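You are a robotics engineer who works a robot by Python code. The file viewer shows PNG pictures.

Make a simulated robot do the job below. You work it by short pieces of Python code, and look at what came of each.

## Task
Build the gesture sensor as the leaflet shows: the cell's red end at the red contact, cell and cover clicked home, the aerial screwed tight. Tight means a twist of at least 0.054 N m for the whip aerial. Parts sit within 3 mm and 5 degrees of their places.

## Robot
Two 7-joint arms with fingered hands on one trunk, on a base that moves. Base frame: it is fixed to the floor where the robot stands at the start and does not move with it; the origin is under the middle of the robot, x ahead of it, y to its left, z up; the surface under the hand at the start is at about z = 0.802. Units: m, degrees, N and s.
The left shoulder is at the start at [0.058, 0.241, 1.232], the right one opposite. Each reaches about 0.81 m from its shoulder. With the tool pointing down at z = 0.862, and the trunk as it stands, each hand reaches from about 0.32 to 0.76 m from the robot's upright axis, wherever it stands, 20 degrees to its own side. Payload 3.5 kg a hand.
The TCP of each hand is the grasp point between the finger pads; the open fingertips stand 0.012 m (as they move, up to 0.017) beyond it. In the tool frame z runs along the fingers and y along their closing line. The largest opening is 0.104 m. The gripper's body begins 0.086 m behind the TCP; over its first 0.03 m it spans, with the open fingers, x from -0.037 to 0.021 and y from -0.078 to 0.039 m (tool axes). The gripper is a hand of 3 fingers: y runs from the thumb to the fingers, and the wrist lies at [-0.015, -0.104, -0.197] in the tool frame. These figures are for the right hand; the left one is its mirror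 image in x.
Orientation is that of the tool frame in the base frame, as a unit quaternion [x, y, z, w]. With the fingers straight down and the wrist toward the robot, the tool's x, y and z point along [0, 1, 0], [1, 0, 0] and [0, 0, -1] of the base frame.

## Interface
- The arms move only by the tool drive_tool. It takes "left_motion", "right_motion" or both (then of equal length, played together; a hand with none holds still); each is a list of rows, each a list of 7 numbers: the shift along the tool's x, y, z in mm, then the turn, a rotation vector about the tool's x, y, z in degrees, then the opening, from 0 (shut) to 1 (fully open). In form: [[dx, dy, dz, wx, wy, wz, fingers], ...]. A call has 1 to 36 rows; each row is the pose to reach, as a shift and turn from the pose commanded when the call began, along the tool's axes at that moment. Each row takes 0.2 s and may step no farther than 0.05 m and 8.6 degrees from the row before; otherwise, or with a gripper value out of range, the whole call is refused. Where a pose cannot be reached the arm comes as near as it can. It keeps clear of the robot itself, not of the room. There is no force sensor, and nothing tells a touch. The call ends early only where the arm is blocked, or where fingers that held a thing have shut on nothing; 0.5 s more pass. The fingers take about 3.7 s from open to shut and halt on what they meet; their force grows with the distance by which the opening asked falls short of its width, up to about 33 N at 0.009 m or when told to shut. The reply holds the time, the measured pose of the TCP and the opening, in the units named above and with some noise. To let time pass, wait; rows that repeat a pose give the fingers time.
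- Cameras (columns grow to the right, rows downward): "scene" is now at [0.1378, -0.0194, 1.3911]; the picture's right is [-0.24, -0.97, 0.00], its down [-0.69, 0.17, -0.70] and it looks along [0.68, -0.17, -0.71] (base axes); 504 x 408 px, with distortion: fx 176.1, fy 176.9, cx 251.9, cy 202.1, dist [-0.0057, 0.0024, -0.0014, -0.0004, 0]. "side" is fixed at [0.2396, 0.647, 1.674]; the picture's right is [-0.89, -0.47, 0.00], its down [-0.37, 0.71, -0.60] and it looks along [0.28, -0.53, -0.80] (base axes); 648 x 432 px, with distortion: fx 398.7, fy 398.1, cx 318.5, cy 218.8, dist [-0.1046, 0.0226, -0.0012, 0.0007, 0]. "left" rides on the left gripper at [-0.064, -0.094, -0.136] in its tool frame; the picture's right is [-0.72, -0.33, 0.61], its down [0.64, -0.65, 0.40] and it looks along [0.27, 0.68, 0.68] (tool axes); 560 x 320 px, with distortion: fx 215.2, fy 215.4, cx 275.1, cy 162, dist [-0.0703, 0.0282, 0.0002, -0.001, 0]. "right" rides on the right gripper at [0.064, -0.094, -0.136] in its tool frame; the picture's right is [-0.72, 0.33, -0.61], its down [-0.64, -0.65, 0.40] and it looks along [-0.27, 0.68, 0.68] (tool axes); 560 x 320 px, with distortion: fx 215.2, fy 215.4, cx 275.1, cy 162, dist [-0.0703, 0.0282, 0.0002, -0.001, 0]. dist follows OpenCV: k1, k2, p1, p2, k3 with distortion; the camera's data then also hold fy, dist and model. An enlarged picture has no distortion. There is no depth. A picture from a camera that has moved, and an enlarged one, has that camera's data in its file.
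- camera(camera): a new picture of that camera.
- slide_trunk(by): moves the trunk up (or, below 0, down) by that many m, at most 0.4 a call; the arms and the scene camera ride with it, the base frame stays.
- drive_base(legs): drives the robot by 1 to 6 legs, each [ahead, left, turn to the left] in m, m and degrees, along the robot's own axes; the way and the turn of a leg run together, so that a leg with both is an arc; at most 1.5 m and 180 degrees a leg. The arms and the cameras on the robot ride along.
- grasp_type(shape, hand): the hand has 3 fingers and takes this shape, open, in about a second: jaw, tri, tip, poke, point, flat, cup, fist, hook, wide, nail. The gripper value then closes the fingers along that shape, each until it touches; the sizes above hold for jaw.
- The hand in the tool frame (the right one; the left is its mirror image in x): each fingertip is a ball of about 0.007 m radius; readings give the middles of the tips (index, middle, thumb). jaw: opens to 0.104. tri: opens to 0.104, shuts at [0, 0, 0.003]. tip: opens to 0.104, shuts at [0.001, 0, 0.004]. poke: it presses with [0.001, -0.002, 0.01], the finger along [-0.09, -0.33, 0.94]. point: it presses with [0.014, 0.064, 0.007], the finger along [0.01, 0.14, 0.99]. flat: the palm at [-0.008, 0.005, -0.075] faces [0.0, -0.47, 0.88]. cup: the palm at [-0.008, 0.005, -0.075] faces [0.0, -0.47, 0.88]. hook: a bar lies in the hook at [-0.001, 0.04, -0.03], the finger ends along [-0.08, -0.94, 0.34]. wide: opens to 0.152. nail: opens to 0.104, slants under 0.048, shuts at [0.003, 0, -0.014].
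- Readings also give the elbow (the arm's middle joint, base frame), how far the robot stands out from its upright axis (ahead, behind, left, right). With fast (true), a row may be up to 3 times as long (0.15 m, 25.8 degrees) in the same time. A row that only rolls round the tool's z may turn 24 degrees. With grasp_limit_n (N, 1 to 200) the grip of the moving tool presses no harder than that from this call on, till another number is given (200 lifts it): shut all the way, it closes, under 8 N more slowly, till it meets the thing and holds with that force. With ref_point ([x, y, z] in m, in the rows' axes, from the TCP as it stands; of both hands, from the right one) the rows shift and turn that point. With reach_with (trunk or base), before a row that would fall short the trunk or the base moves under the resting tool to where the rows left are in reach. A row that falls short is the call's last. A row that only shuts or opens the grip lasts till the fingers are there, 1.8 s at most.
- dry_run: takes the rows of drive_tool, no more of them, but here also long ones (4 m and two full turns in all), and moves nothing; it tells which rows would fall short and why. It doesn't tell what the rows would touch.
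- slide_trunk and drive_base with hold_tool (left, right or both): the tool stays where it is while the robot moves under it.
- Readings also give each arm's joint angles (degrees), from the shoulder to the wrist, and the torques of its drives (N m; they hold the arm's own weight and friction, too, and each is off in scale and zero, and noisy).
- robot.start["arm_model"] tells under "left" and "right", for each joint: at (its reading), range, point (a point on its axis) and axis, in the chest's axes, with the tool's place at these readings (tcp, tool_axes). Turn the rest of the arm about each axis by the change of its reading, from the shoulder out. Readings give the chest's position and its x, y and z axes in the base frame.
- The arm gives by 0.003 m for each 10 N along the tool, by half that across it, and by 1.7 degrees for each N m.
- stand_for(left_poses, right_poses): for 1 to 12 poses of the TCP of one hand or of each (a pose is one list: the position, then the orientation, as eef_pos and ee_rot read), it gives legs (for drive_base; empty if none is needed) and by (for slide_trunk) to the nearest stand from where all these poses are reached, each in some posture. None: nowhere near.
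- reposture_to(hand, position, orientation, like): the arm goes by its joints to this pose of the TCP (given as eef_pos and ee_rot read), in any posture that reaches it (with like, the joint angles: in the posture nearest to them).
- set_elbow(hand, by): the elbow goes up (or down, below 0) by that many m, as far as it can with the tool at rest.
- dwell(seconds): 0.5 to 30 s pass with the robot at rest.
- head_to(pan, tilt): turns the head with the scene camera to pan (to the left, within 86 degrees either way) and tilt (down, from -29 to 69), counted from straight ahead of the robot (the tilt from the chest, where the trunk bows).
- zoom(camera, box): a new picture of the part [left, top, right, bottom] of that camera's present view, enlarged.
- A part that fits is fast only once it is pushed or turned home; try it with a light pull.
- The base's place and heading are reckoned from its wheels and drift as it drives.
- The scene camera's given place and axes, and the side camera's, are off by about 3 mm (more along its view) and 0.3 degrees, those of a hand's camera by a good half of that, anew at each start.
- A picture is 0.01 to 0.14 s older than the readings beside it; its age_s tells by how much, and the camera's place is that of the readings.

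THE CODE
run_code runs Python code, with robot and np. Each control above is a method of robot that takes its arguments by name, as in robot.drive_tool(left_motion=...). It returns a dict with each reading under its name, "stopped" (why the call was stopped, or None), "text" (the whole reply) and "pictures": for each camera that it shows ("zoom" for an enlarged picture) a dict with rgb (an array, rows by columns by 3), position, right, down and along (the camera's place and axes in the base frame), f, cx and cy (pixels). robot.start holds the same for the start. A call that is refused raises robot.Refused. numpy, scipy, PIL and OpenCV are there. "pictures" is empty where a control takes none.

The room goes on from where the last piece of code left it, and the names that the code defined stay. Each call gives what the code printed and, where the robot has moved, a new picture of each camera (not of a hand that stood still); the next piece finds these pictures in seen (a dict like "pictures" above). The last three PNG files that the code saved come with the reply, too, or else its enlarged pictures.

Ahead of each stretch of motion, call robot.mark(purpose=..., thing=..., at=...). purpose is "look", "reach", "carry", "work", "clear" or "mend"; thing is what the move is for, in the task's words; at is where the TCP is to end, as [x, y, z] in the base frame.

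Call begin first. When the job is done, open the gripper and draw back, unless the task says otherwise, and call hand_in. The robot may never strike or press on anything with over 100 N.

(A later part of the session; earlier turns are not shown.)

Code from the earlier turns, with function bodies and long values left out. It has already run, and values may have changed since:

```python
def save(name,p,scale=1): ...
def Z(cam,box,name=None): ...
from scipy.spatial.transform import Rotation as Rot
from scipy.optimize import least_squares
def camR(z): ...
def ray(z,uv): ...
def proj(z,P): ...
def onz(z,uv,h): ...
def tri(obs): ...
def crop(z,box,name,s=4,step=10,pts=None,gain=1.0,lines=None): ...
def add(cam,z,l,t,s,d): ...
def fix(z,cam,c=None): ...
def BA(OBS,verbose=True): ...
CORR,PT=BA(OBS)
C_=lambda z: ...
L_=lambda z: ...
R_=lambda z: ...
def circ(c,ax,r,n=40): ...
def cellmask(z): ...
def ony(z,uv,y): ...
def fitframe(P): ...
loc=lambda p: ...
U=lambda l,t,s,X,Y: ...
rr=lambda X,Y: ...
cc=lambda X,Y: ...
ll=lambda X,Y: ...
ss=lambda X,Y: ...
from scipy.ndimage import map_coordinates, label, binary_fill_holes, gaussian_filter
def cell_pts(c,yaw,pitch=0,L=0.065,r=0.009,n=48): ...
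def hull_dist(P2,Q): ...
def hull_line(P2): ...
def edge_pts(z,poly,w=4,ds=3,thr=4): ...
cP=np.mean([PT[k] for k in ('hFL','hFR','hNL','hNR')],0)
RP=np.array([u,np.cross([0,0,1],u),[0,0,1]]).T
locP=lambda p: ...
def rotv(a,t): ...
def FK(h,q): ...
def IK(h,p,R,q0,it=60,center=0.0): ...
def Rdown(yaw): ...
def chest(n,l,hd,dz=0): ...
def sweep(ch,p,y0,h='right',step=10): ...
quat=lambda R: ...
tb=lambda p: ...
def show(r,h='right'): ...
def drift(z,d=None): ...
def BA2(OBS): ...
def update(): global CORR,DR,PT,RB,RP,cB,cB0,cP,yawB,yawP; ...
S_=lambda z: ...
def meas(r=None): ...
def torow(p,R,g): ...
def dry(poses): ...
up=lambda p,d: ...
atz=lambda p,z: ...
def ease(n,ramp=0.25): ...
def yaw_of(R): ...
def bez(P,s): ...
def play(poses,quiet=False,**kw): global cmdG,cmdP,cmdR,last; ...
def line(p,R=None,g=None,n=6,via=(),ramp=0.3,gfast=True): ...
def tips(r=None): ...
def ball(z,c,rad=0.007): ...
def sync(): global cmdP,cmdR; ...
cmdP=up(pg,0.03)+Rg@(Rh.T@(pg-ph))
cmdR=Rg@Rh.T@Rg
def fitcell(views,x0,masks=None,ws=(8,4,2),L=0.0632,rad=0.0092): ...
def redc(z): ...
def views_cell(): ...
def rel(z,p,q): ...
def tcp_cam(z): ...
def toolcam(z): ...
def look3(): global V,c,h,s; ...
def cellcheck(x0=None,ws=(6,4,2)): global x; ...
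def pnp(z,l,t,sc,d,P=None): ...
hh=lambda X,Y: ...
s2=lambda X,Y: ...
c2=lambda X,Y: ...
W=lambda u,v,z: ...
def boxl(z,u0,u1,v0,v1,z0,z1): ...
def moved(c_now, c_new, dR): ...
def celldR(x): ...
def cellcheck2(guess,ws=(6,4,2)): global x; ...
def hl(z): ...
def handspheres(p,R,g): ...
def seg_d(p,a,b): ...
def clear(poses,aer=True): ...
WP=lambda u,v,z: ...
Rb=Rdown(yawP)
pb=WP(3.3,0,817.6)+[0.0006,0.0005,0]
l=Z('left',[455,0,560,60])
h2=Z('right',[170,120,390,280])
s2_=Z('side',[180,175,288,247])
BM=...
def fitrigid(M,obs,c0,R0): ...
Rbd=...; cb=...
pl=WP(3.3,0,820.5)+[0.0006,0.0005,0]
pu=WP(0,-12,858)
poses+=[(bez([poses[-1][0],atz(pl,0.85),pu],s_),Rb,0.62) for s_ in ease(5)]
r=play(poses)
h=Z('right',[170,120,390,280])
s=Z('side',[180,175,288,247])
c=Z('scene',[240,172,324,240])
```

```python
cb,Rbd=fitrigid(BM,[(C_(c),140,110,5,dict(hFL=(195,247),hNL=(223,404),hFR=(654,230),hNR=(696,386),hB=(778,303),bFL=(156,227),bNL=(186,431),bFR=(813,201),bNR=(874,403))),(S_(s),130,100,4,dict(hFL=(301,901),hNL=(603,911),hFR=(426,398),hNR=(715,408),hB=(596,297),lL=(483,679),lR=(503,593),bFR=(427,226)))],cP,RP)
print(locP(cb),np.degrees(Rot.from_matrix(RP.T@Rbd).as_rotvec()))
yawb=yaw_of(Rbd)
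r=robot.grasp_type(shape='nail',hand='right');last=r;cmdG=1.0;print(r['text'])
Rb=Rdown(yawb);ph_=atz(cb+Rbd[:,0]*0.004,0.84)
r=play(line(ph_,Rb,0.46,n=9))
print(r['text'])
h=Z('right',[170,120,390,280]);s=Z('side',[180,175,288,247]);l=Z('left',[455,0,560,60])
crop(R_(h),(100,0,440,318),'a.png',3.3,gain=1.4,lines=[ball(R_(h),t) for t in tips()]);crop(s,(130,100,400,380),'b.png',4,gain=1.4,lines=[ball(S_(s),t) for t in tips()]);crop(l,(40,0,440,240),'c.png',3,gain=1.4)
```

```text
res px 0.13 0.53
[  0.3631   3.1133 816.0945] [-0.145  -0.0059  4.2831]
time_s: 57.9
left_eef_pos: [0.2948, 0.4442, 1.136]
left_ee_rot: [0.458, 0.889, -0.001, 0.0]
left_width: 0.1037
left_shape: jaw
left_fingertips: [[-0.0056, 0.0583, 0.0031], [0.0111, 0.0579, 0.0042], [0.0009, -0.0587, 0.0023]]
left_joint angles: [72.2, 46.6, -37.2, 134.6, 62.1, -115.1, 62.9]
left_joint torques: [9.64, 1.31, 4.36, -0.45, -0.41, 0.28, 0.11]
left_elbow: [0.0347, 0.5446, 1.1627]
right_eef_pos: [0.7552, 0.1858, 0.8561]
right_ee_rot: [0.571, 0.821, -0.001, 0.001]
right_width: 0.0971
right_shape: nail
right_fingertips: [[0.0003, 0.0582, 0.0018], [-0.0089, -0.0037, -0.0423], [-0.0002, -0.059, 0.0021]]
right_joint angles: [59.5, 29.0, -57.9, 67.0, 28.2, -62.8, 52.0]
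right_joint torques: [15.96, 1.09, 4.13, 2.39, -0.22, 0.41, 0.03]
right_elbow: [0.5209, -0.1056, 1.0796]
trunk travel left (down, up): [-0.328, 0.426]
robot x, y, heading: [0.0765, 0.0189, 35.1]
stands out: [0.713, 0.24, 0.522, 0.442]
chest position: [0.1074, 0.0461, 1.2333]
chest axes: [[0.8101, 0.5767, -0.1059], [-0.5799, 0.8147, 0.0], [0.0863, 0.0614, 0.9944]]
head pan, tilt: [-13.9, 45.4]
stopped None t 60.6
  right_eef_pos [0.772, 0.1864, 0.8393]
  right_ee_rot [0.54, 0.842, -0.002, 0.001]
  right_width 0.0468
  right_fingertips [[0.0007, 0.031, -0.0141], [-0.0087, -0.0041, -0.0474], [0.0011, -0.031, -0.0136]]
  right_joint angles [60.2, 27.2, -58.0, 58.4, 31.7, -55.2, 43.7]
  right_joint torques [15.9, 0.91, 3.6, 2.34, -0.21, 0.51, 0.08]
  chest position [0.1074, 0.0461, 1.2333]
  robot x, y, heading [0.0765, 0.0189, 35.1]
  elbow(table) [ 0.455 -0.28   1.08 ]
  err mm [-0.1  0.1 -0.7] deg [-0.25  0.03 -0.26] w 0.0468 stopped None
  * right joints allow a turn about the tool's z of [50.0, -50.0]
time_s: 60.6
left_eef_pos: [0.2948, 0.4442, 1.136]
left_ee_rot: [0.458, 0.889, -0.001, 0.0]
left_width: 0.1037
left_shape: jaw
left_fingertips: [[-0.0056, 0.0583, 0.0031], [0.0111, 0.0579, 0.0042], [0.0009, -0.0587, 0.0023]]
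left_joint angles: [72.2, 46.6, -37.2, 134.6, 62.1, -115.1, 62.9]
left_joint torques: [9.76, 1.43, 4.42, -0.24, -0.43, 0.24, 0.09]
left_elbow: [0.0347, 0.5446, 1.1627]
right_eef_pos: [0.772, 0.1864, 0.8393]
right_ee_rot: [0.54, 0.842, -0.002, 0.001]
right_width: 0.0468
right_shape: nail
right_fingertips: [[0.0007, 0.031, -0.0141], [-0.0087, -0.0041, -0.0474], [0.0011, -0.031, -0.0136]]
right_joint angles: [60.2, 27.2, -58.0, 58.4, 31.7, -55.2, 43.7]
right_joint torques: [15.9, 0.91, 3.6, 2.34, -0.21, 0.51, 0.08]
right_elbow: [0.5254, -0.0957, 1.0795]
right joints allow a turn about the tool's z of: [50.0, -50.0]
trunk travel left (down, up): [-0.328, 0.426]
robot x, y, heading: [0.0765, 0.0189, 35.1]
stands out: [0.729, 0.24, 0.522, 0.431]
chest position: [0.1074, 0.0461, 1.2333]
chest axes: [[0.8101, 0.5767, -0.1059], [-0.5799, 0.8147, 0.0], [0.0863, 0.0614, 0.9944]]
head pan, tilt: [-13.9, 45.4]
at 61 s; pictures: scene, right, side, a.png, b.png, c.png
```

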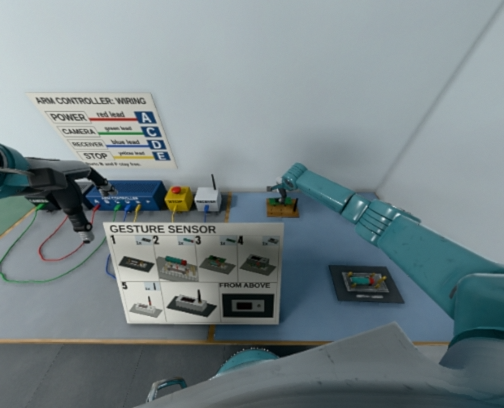

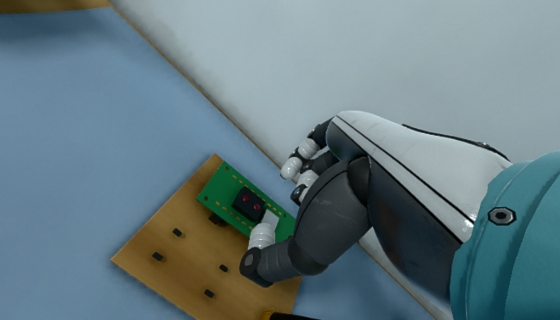

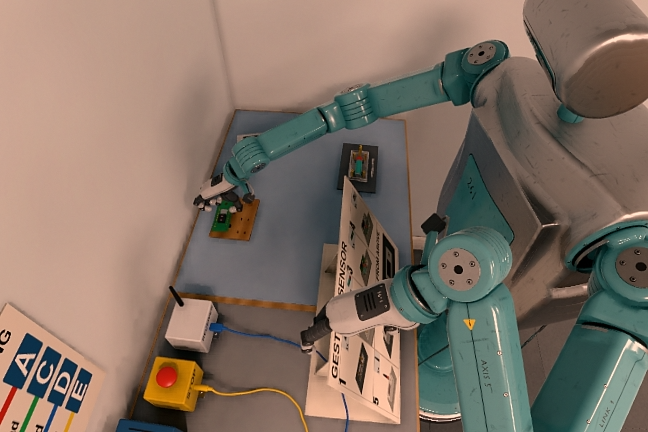

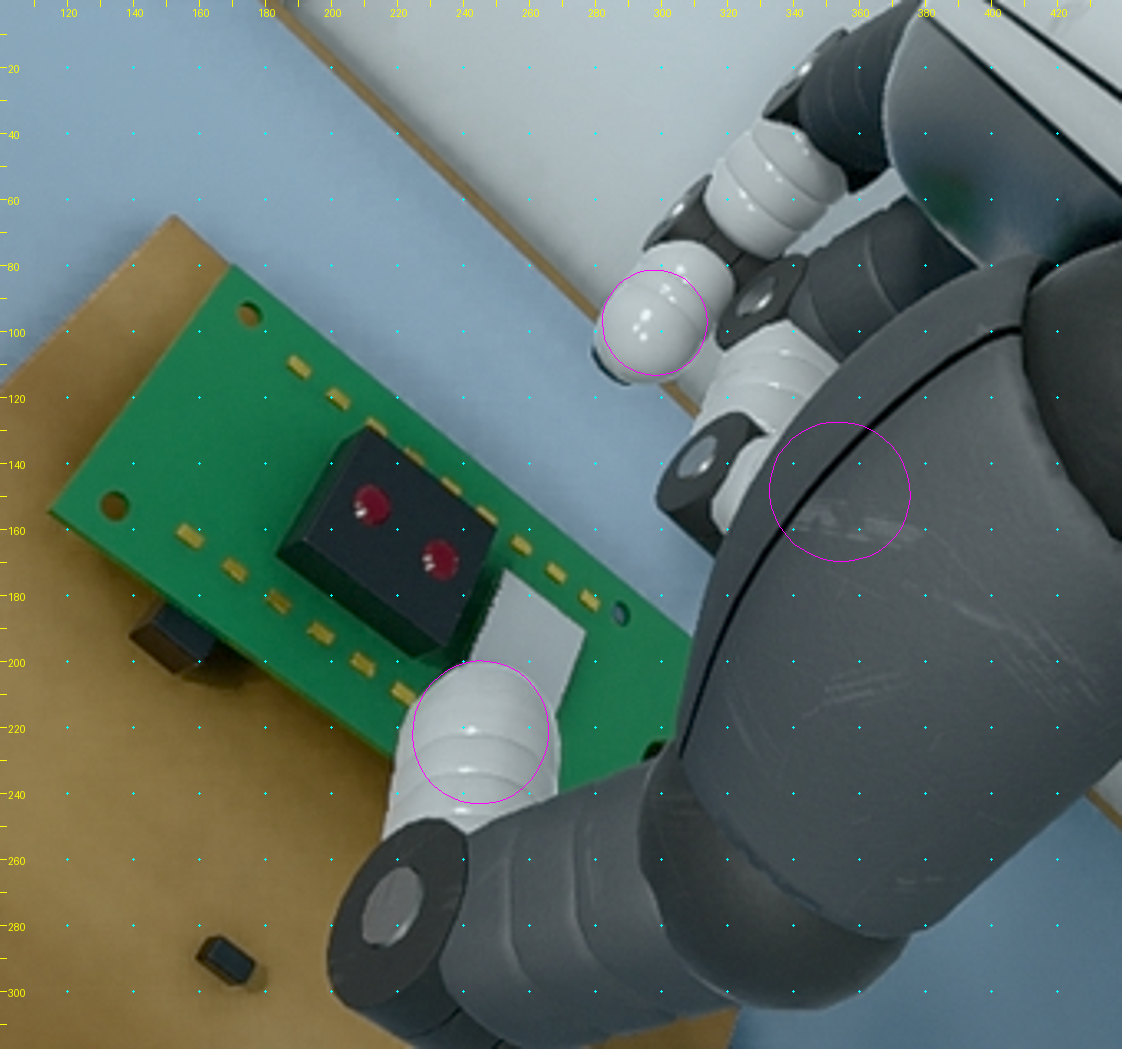

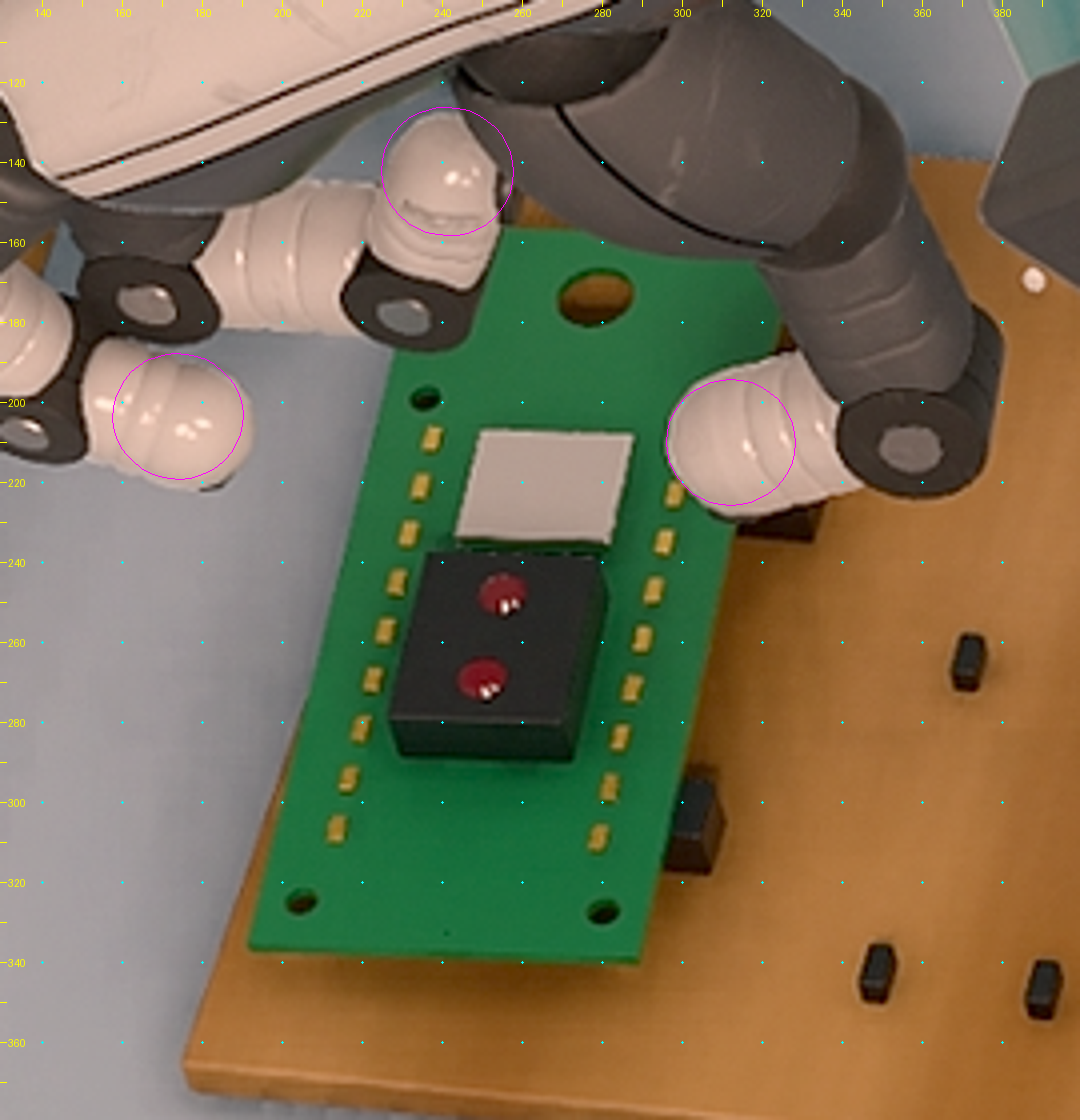

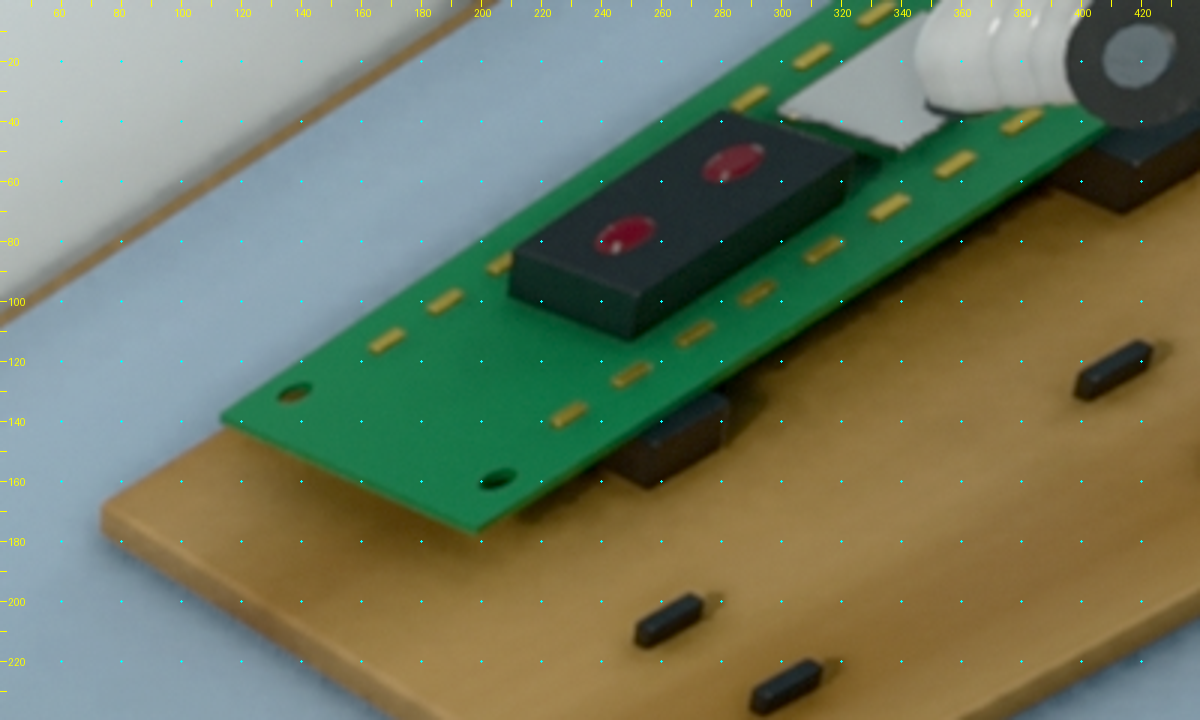

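```python
hz=Z('right',[245,140,339,194]);crop(hz,(160,40,380,280),'a.png',4,gain=1.6,lines=[ball(R_(hz),t) for t in tips()])
crop(s,(110,170,390,250),'b.png',5,gain=1.6)
lz=Z('left',[490,0,560,30]);save('c.png',lz,2)
PB={k:cb+Rbd@v for k,v in BM.items()};PB.update({k:PT[k] for k in ('tFL','tNL')})
Vl=pnp(L_(l),40,0,3,dict(hFL=(295,392),hNL=(497,479),lL=(625,234),lR=(733,162),bFL=(220,415),bNL=(477,530),tFL=(102,503)),PB)
Vh=pnp(R_(h),100,0,3.3,dict(hFL=(249,313),hNL=(115,506),hFR=(620,613),lL=(372,505),lR=(440,559),bFL=(233,264),tFL=(175,214)),PB)
p,R=tcp_cam(h);print(p,meas()[0])
locb=lambda P:(np.array(P)-cb*[1,1,0])@Rdown(yawb)*[-1000,1000,-1000]
print('tips',[locb(t).round(1) for t in tips()])
for nm,o in dict(IP=[(Vl,U(40,0,3,1137,55)),(Vh,U(100,0,3.3,392,905)),(S_(s),U(130,100,4,912,449))],nailI=[(Vh,U(100,0,3.3,596,360)),(S_(s),U(130,100,4,218,490))],ballI=[(Vh,U(100,0,3.3,650,328)),(S_(s),U(130,100,4,187,426))],ballT=[(Vh,U(100,0,3.3,480,728)),(S_(s),U(130,100,4,735,448)),(Vl,U(40,0,3,965,58))]).items():
    P,e=tri(o);print(nm,locb(P).round(1),e)
def onplane(z,uv,p0,n):
    o,d=ray(z,uv);return o+d*((p0-o)@n)/(d@n)
for uu in (-1,1,4): print('nailT',locb(onplane(Vl,U(40,0,3,927,106),cb+Rbd[:,0]*uu/1000,Rbd[:,0])).round(1),locb(onplane(Vl,U(40,0,3,945,114),cb+Rbd[:,0]*uu/1000,Rbd[:,0])).round(1))
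```

```text
pnp [ 0.7 -0.3  0.2] [-0.    0.02  0.05] res [ 0.   0.3 -0.1  0.3 -0.2  0.2 -0.   0.2  0.2 -1.   0.1 -1.4  0.   0.2]
pnp [-0.3  0.  -0. ] [-0.01 -0.01 -0.06] res [ 0.1  0.4 -0.1 -0.1  0.1 -0.  -0.1 -0.1  0.1 -0.2  0.2 -0.1 -0.4  0.2]
[0.7715 0.1849 0.8394] [0.772  0.1864 0.8393]
tips [array([  3.2,  31. , 853.3]), array([ 12.3,  -4.1, 886.7]), array([  2.5, -31. , 853. ])]
IP [ -3.3 -53.3 860.5] [0.  0.1 0.1]
nailI [  2.4  29.  841.7] [0.4 0.4]
ballI [  2.9  30.2 852.3] [0.2 0.2]
ballT [  1.8 -30.6 851.2] [1.1 1.3 2.2]
nailT [ -1.  -27.6 843.9] [ -1.  -30.1 843.6]
nailT [  1.  -25.5 841.5] [  1.  -27.9 841.2]
nailT [  4.  -22.2 837.8] [  4.  -24.7 837.5]
at 61 s; pictures: a.png, b.png, c.png
```

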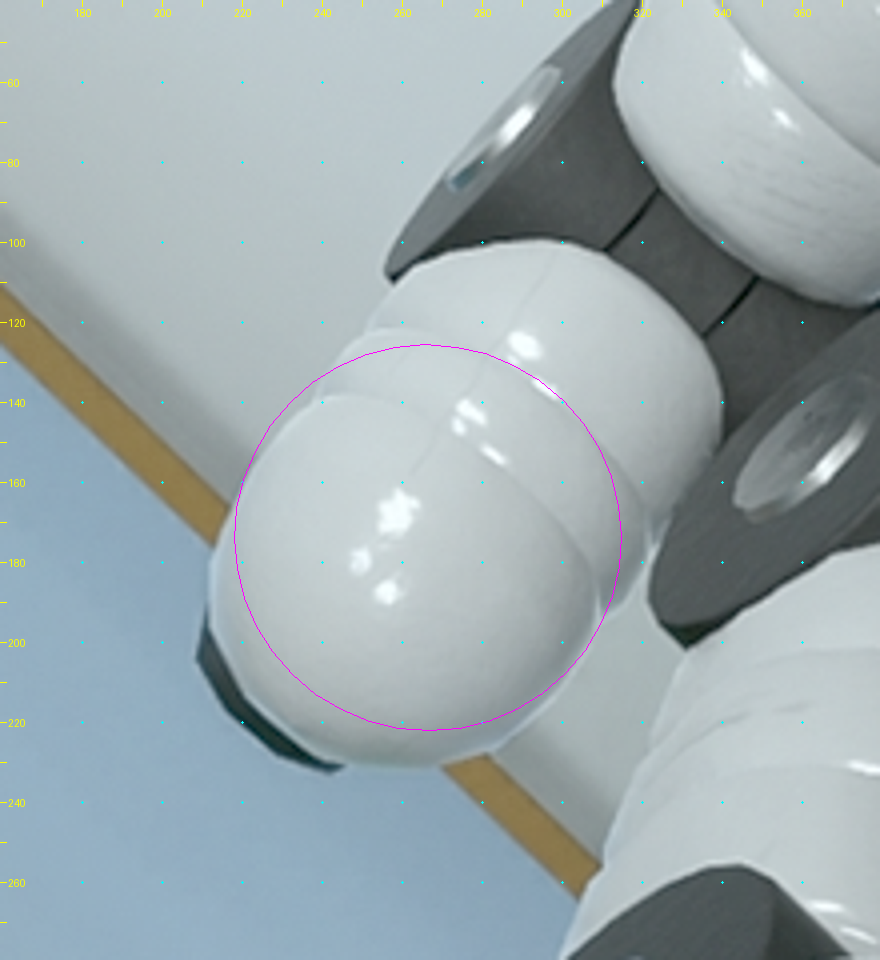

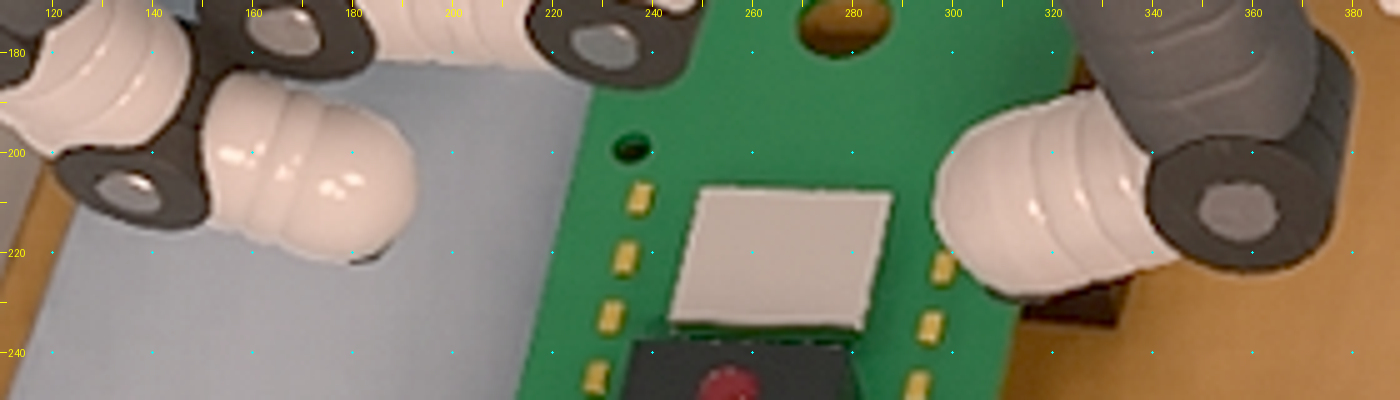

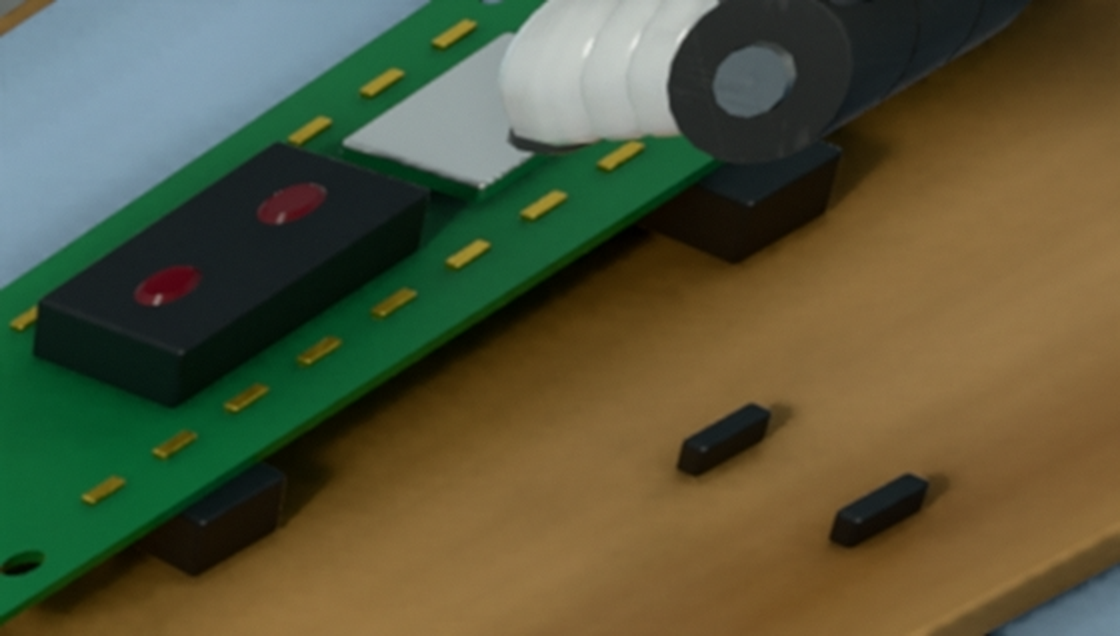

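```python
pn=cmdP+Rbd[:,0]*0.0042+[0,0,-0.0307];pn[2]=cmdP[2]-0.0307
robot.mark(purpose='reach',thing='board',at=pn.tolist())
r=play(line(pn,n=7,via=[up(pn,0.022),up(pn,0.012)]),grasp_limit_n=5)
def lookT():
    global h,s,l
    h=Z('right',[170,120,390,280]);s=Z('side',[180,175,288,247]);l=Z('left',[455,0,560,60])
    crop(h,(100,0,440,318),'a.png',3.3,gain=1.4);crop(s,(130,100,400,380),'b.png',4,gain=1.4,pts=proj(S_(s),np.array(list(PB.values()))));crop(l,(40,0,440,240),'c.png',3,gain=1.4)
    print('tips',[locb(t).round(1) for t in tips()],(tcp_cam(h)[0]-cmdP)*1000)
lookT()
```

```text
stopped None t 62.3
  right_eef_pos [0.7743, 0.1815, 0.8079]
  right_ee_rot [0.54, 0.842, -0.002, 0.001]
  right_width 0.0468
  right_fingertips [[0.0007, 0.031, -0.0141], [-0.0087, -0.0041, -0.0474], [0.0011, -0.031, -0.0136]]
  right_joint angles [58.6, 25.0, -58.1, 52.3, 30.9, -49.9, 42.5]
  right_joint torques [16.01, 1.07, 3.36, 2.39, -0.19, 0.47, 0.05]
  chest position [0.1074, 0.0461, 1.2333]
  robot x, y, heading [0.0765, 0.0189, 35.1]
  elbow(table) [ 0.446 -0.268  1.073]
  err mm [ 0.4 -1.  -1.4] deg [-0.25  0.03 -0.26] w 0.0468 stopped None
  * right joints allow a turn about the tool's z of [40.0, -30.0]
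tips [array([  8.6,  31. , 821.9]), array([ 17.7,  -4.1, 855.3]), array([  7.9, -31. , 821.6])] [-0.1097 -1.0975 -1.0108]
at 62 s; pictures: scene, right, side, a.png, b.png, c.png
```

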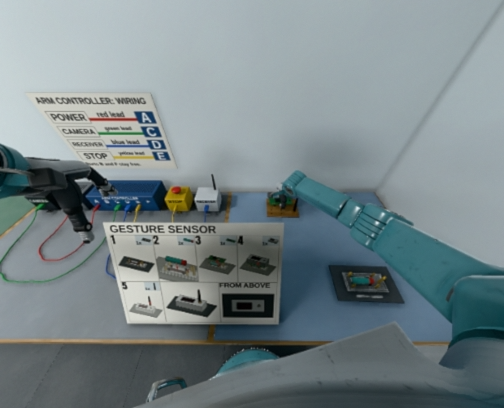

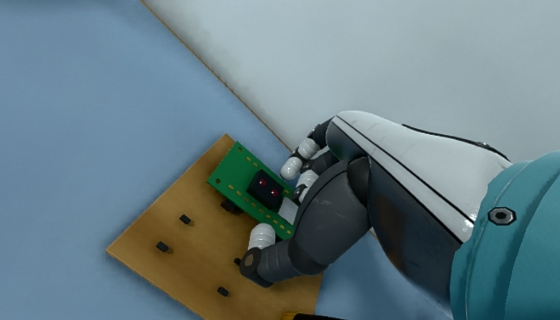

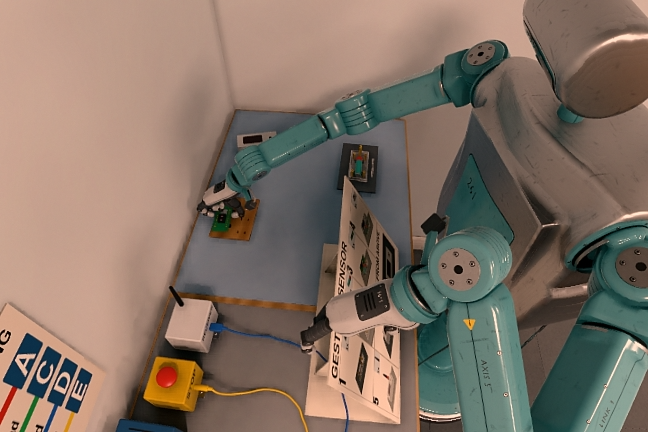

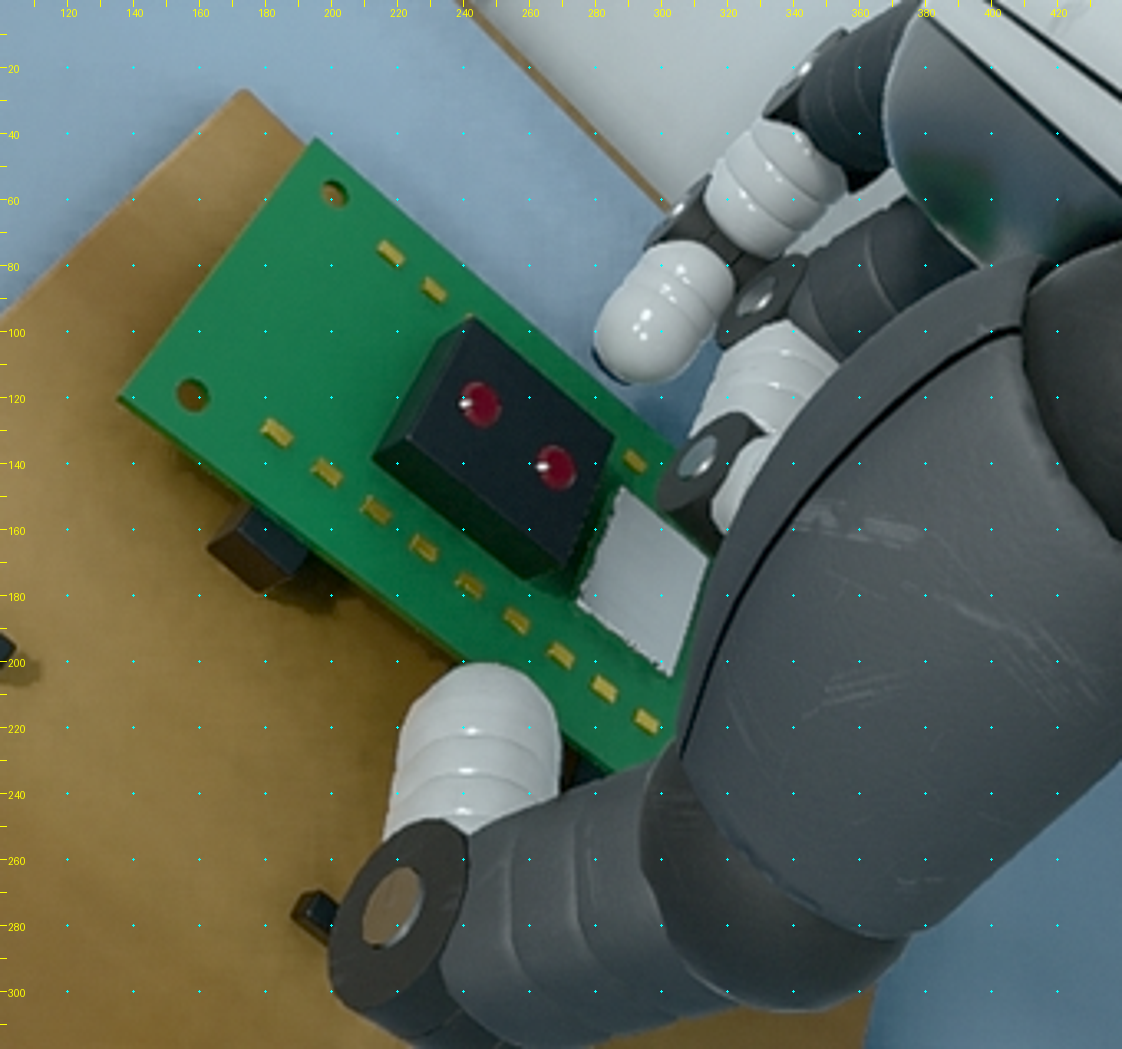

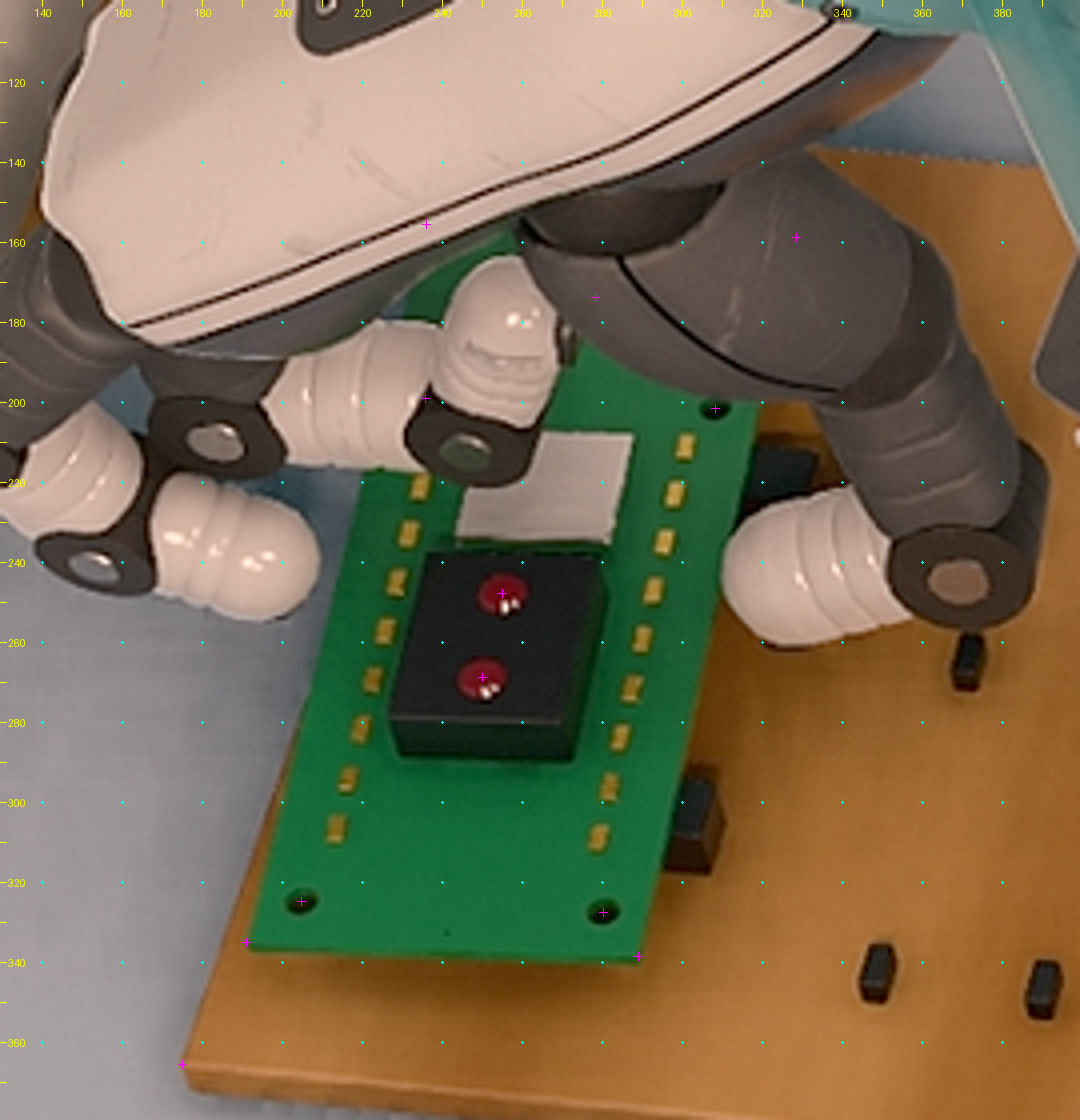

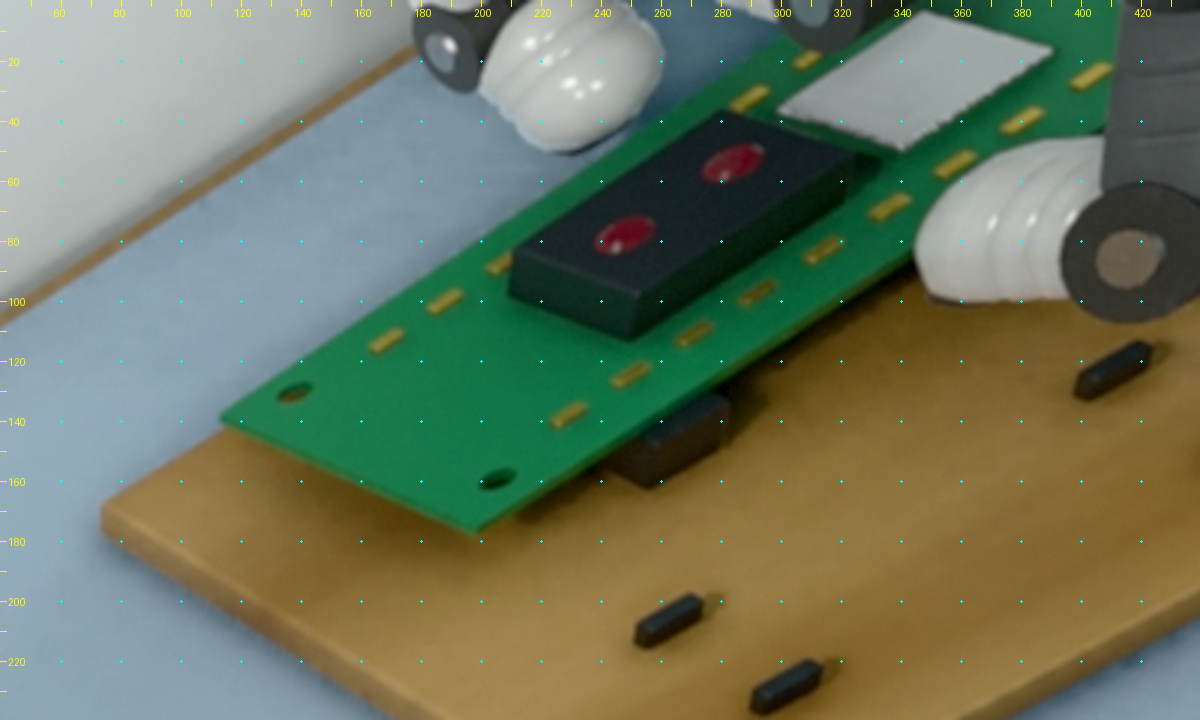

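```python
Vh0=Vh
Vh=pnp(R_(h),100,0,3.3,dict(hFL=(334,194),hNL=(193,395),lL=(481,404),lR=(556,468),bFL=(317,137),tFL=(243,88)),PB)
print(locb(Vh['position'])-locb(Vh0['position']))
for nm,o in dict(IP=[(Vl,U(40,0,3,1130,257)),(Vh,U(100,0,3.3,392,905)),(S_(s),U(130,100,4,958,581))],nailI=[(Vh,U(100,0,3.3,607,373)),(Vl,U(40,0,3,585,150))]).items():
    P,e=tri(o);print(nm,locb(P).round(1),e)
r=play([(cmdP,cmdR,0.0),(cmdP,cmdR,0.0)],grasp_limit_n=5)
lookT()
```

```text
pnp [ 0.1  0.5 -0.1] [-0.02  0.03 -0.01] res [ 0.2 -0.1 -0.3  0.2 -0.2 -0.   0.2 -0.2 -0.2  0.1  0.3  0.1]
[  4.792    0.309  -31.0541]
IP [  1.9 -52.9 829.5] [0.2 0.2 0.1]
nailI [ 13.3  35.5 804.2] [0.2 0.2]
stopped None t 63.7
  right_eef_pos [0.7742, 0.1816, 0.8083]
  right_ee_rot [0.54, 0.842, -0.002, 0.001]
  right_width 0.0394
  right_fingertips [[0.0013, 0.0259, -0.0138], [-0.0089, -0.0029, -0.053], [0.0016, -0.0274, -0.0145]]
  right_joint angles [58.6, 25.0, -58.1, 52.4, 30.9, -50.0, 42.6]
  right_joint torques [15.66, 1.87, 3.25, 2.41, -0.14, 0.45, 0.05]
  chest position [0.1073, 0.046, 1.2333]
  robot x, y, heading [0.0765, 0.0188, 35.1]
  elbow(table) [ 0.446 -0.268  1.073]
  err mm [ 0.3 -0.9 -1. ] deg [-0.25  0.03 -0.26] w 0.0394 stopped None
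  * right joints allow a turn about the tool's z of [40.0, -30.0]
tips [array([  7.9,  25.8, 822. ]), array([ 17.8,  -2.9, 861.3]), array([  7.3, -27.5, 822.9])] [-0.2412 -0.9554 -0.5598]
at 64 s; pictures: scene, right, side, a.png, b.png, c.png
```

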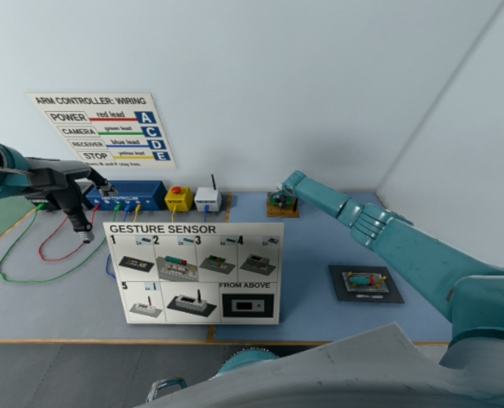

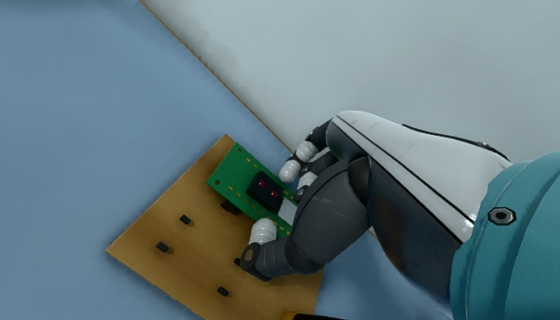

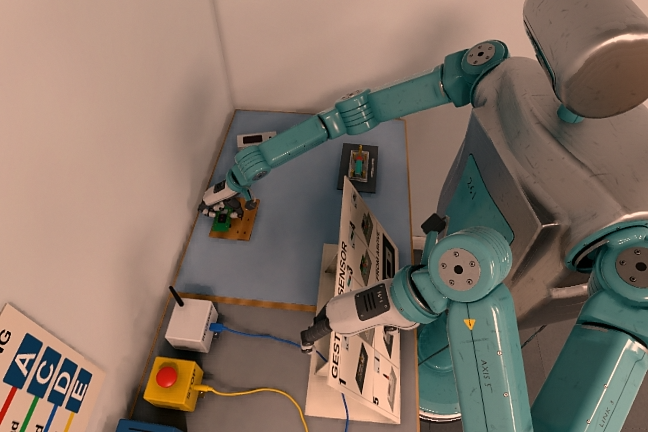

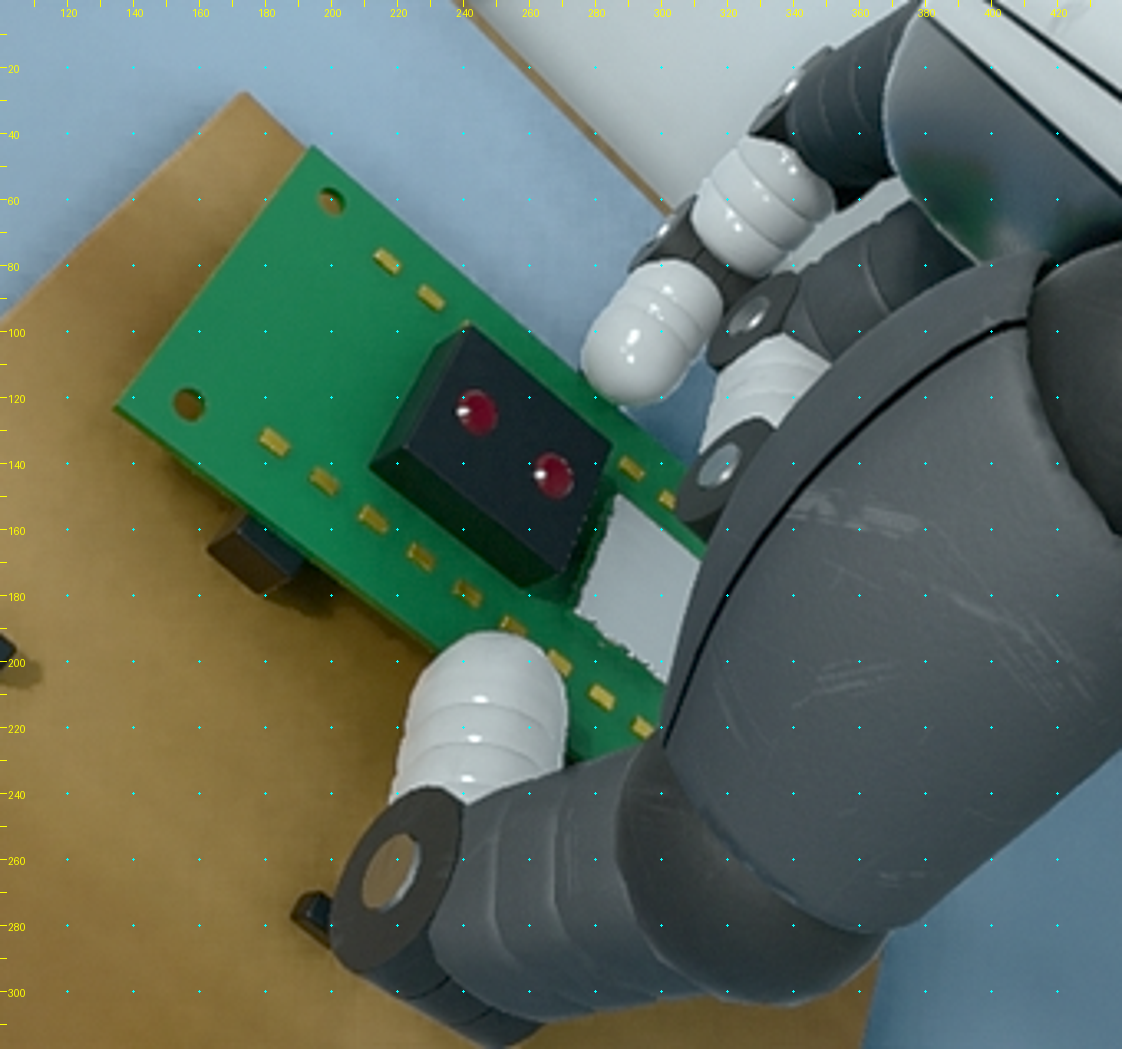

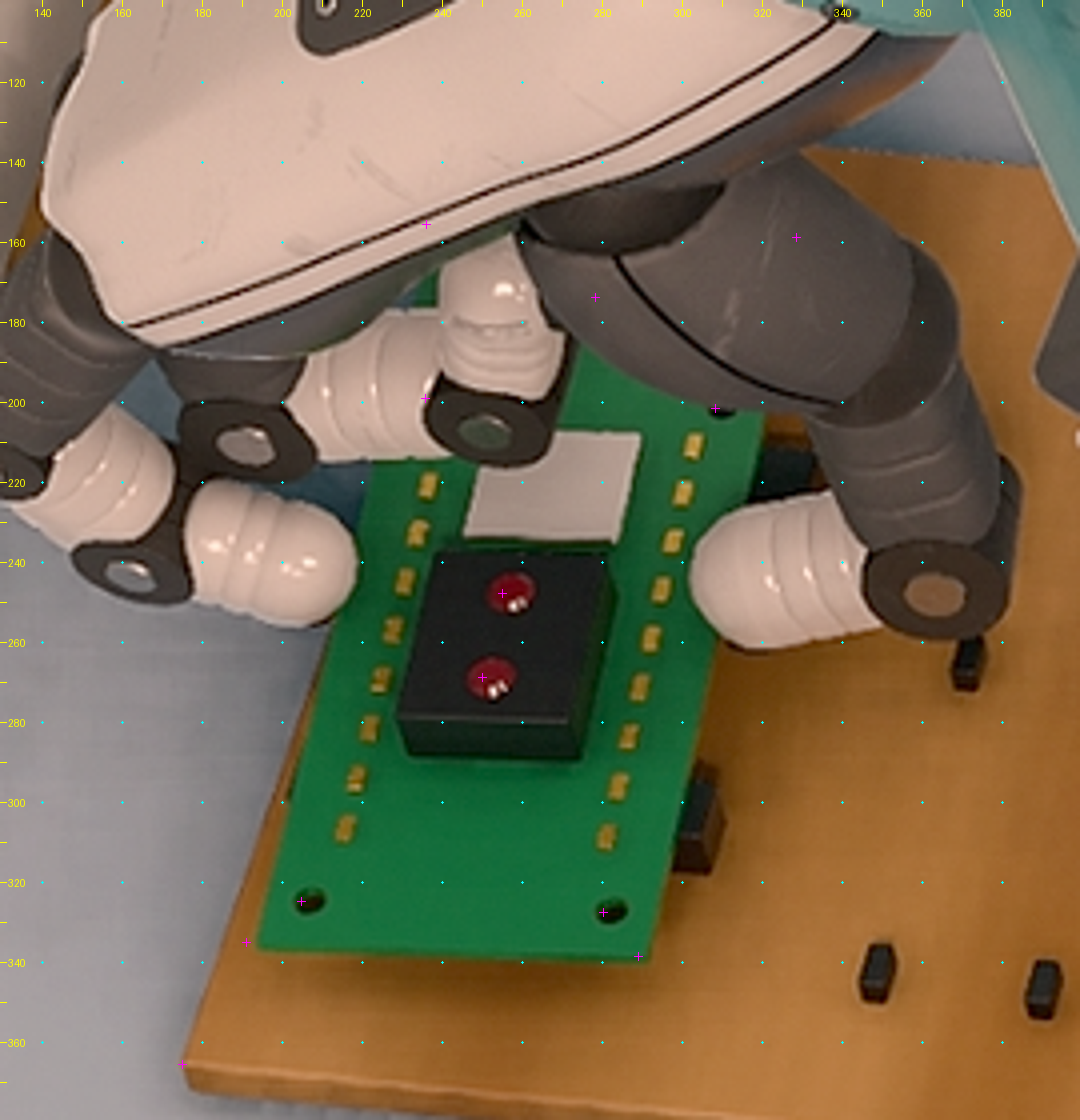

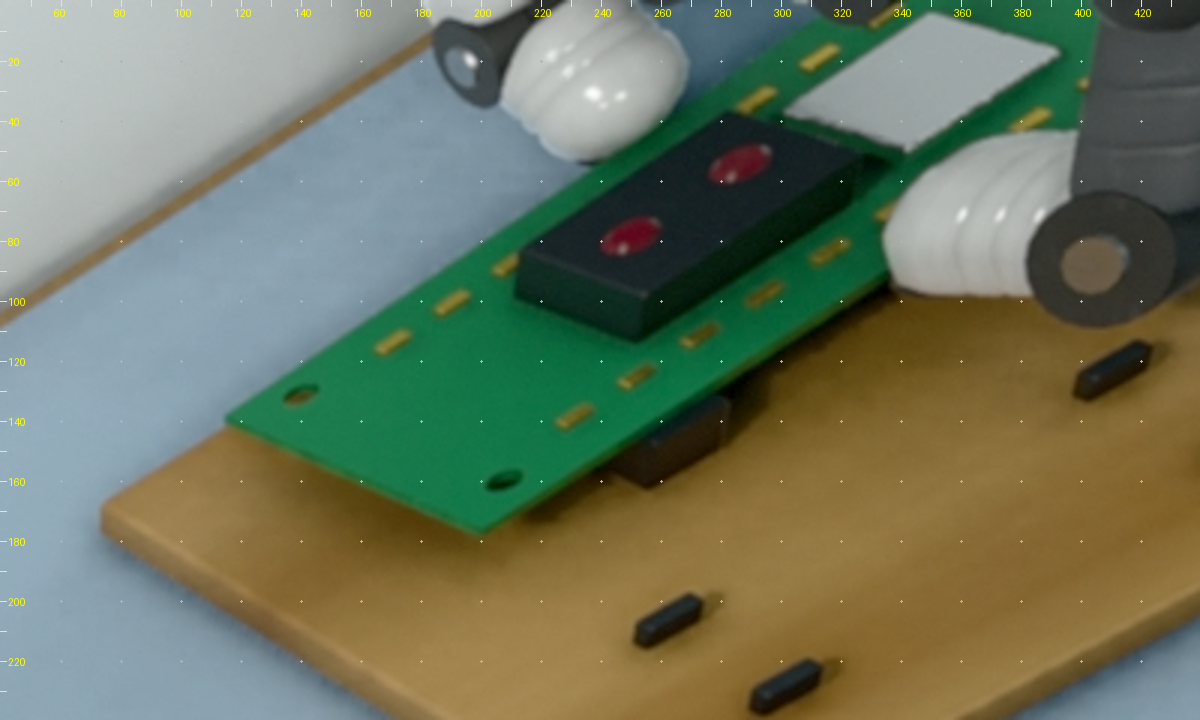

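```python
robot.mark(purpose='carry',thing='board',at=W(7,0,829).tolist())
pq=cmdP.copy()
r=play([(up(pq,d),cmdR,0.0) for d in (0.0007,0.0015,0.0023,0.0032,0.0045,0.006)])
lookT()
```

```text
stopped None t 65.2
  right_eef_pos [0.7725, 0.1826, 0.8143]
  right_ee_rot [0.54, 0.842, -0.002, 0.001]
  right_width 0.0394
  right_fingertips [[0.0013, 0.0259, -0.0138], [-0.0088, -0.002, -0.0576], [0.0016, -0.0274, -0.0145]]
  right_joint angles [58.8, 25.4, -57.9, 53.6, 30.9, -51.0, 42.7]
  right_joint torques [16.77, 1.72, 3.59, 2.6, -0.09, 0.38, 0.03]
  chest position [0.1074, 0.0461, 1.2333]
  robot x, y, heading [0.0765, 0.0189, 35.1]
  elbow(table) [ 0.45  -0.27   1.073]
  err mm [-1.4  0.1 -1. ] deg [-0.25  0.03 -0.26] w 0.0394 stopped None
  * right joints allow a turn about the tool's z of [50.0, -30.0]
tips [array([  6.2,  24.7, 828. ]), array([ 16.1,  -3.1, 871.9]), array([  5.7, -28.6, 828.9])] [-0.9655 -0.9228 -0.2467]
at 65 s; pictures: scene, right, side, a.png, b.png, c.png
```

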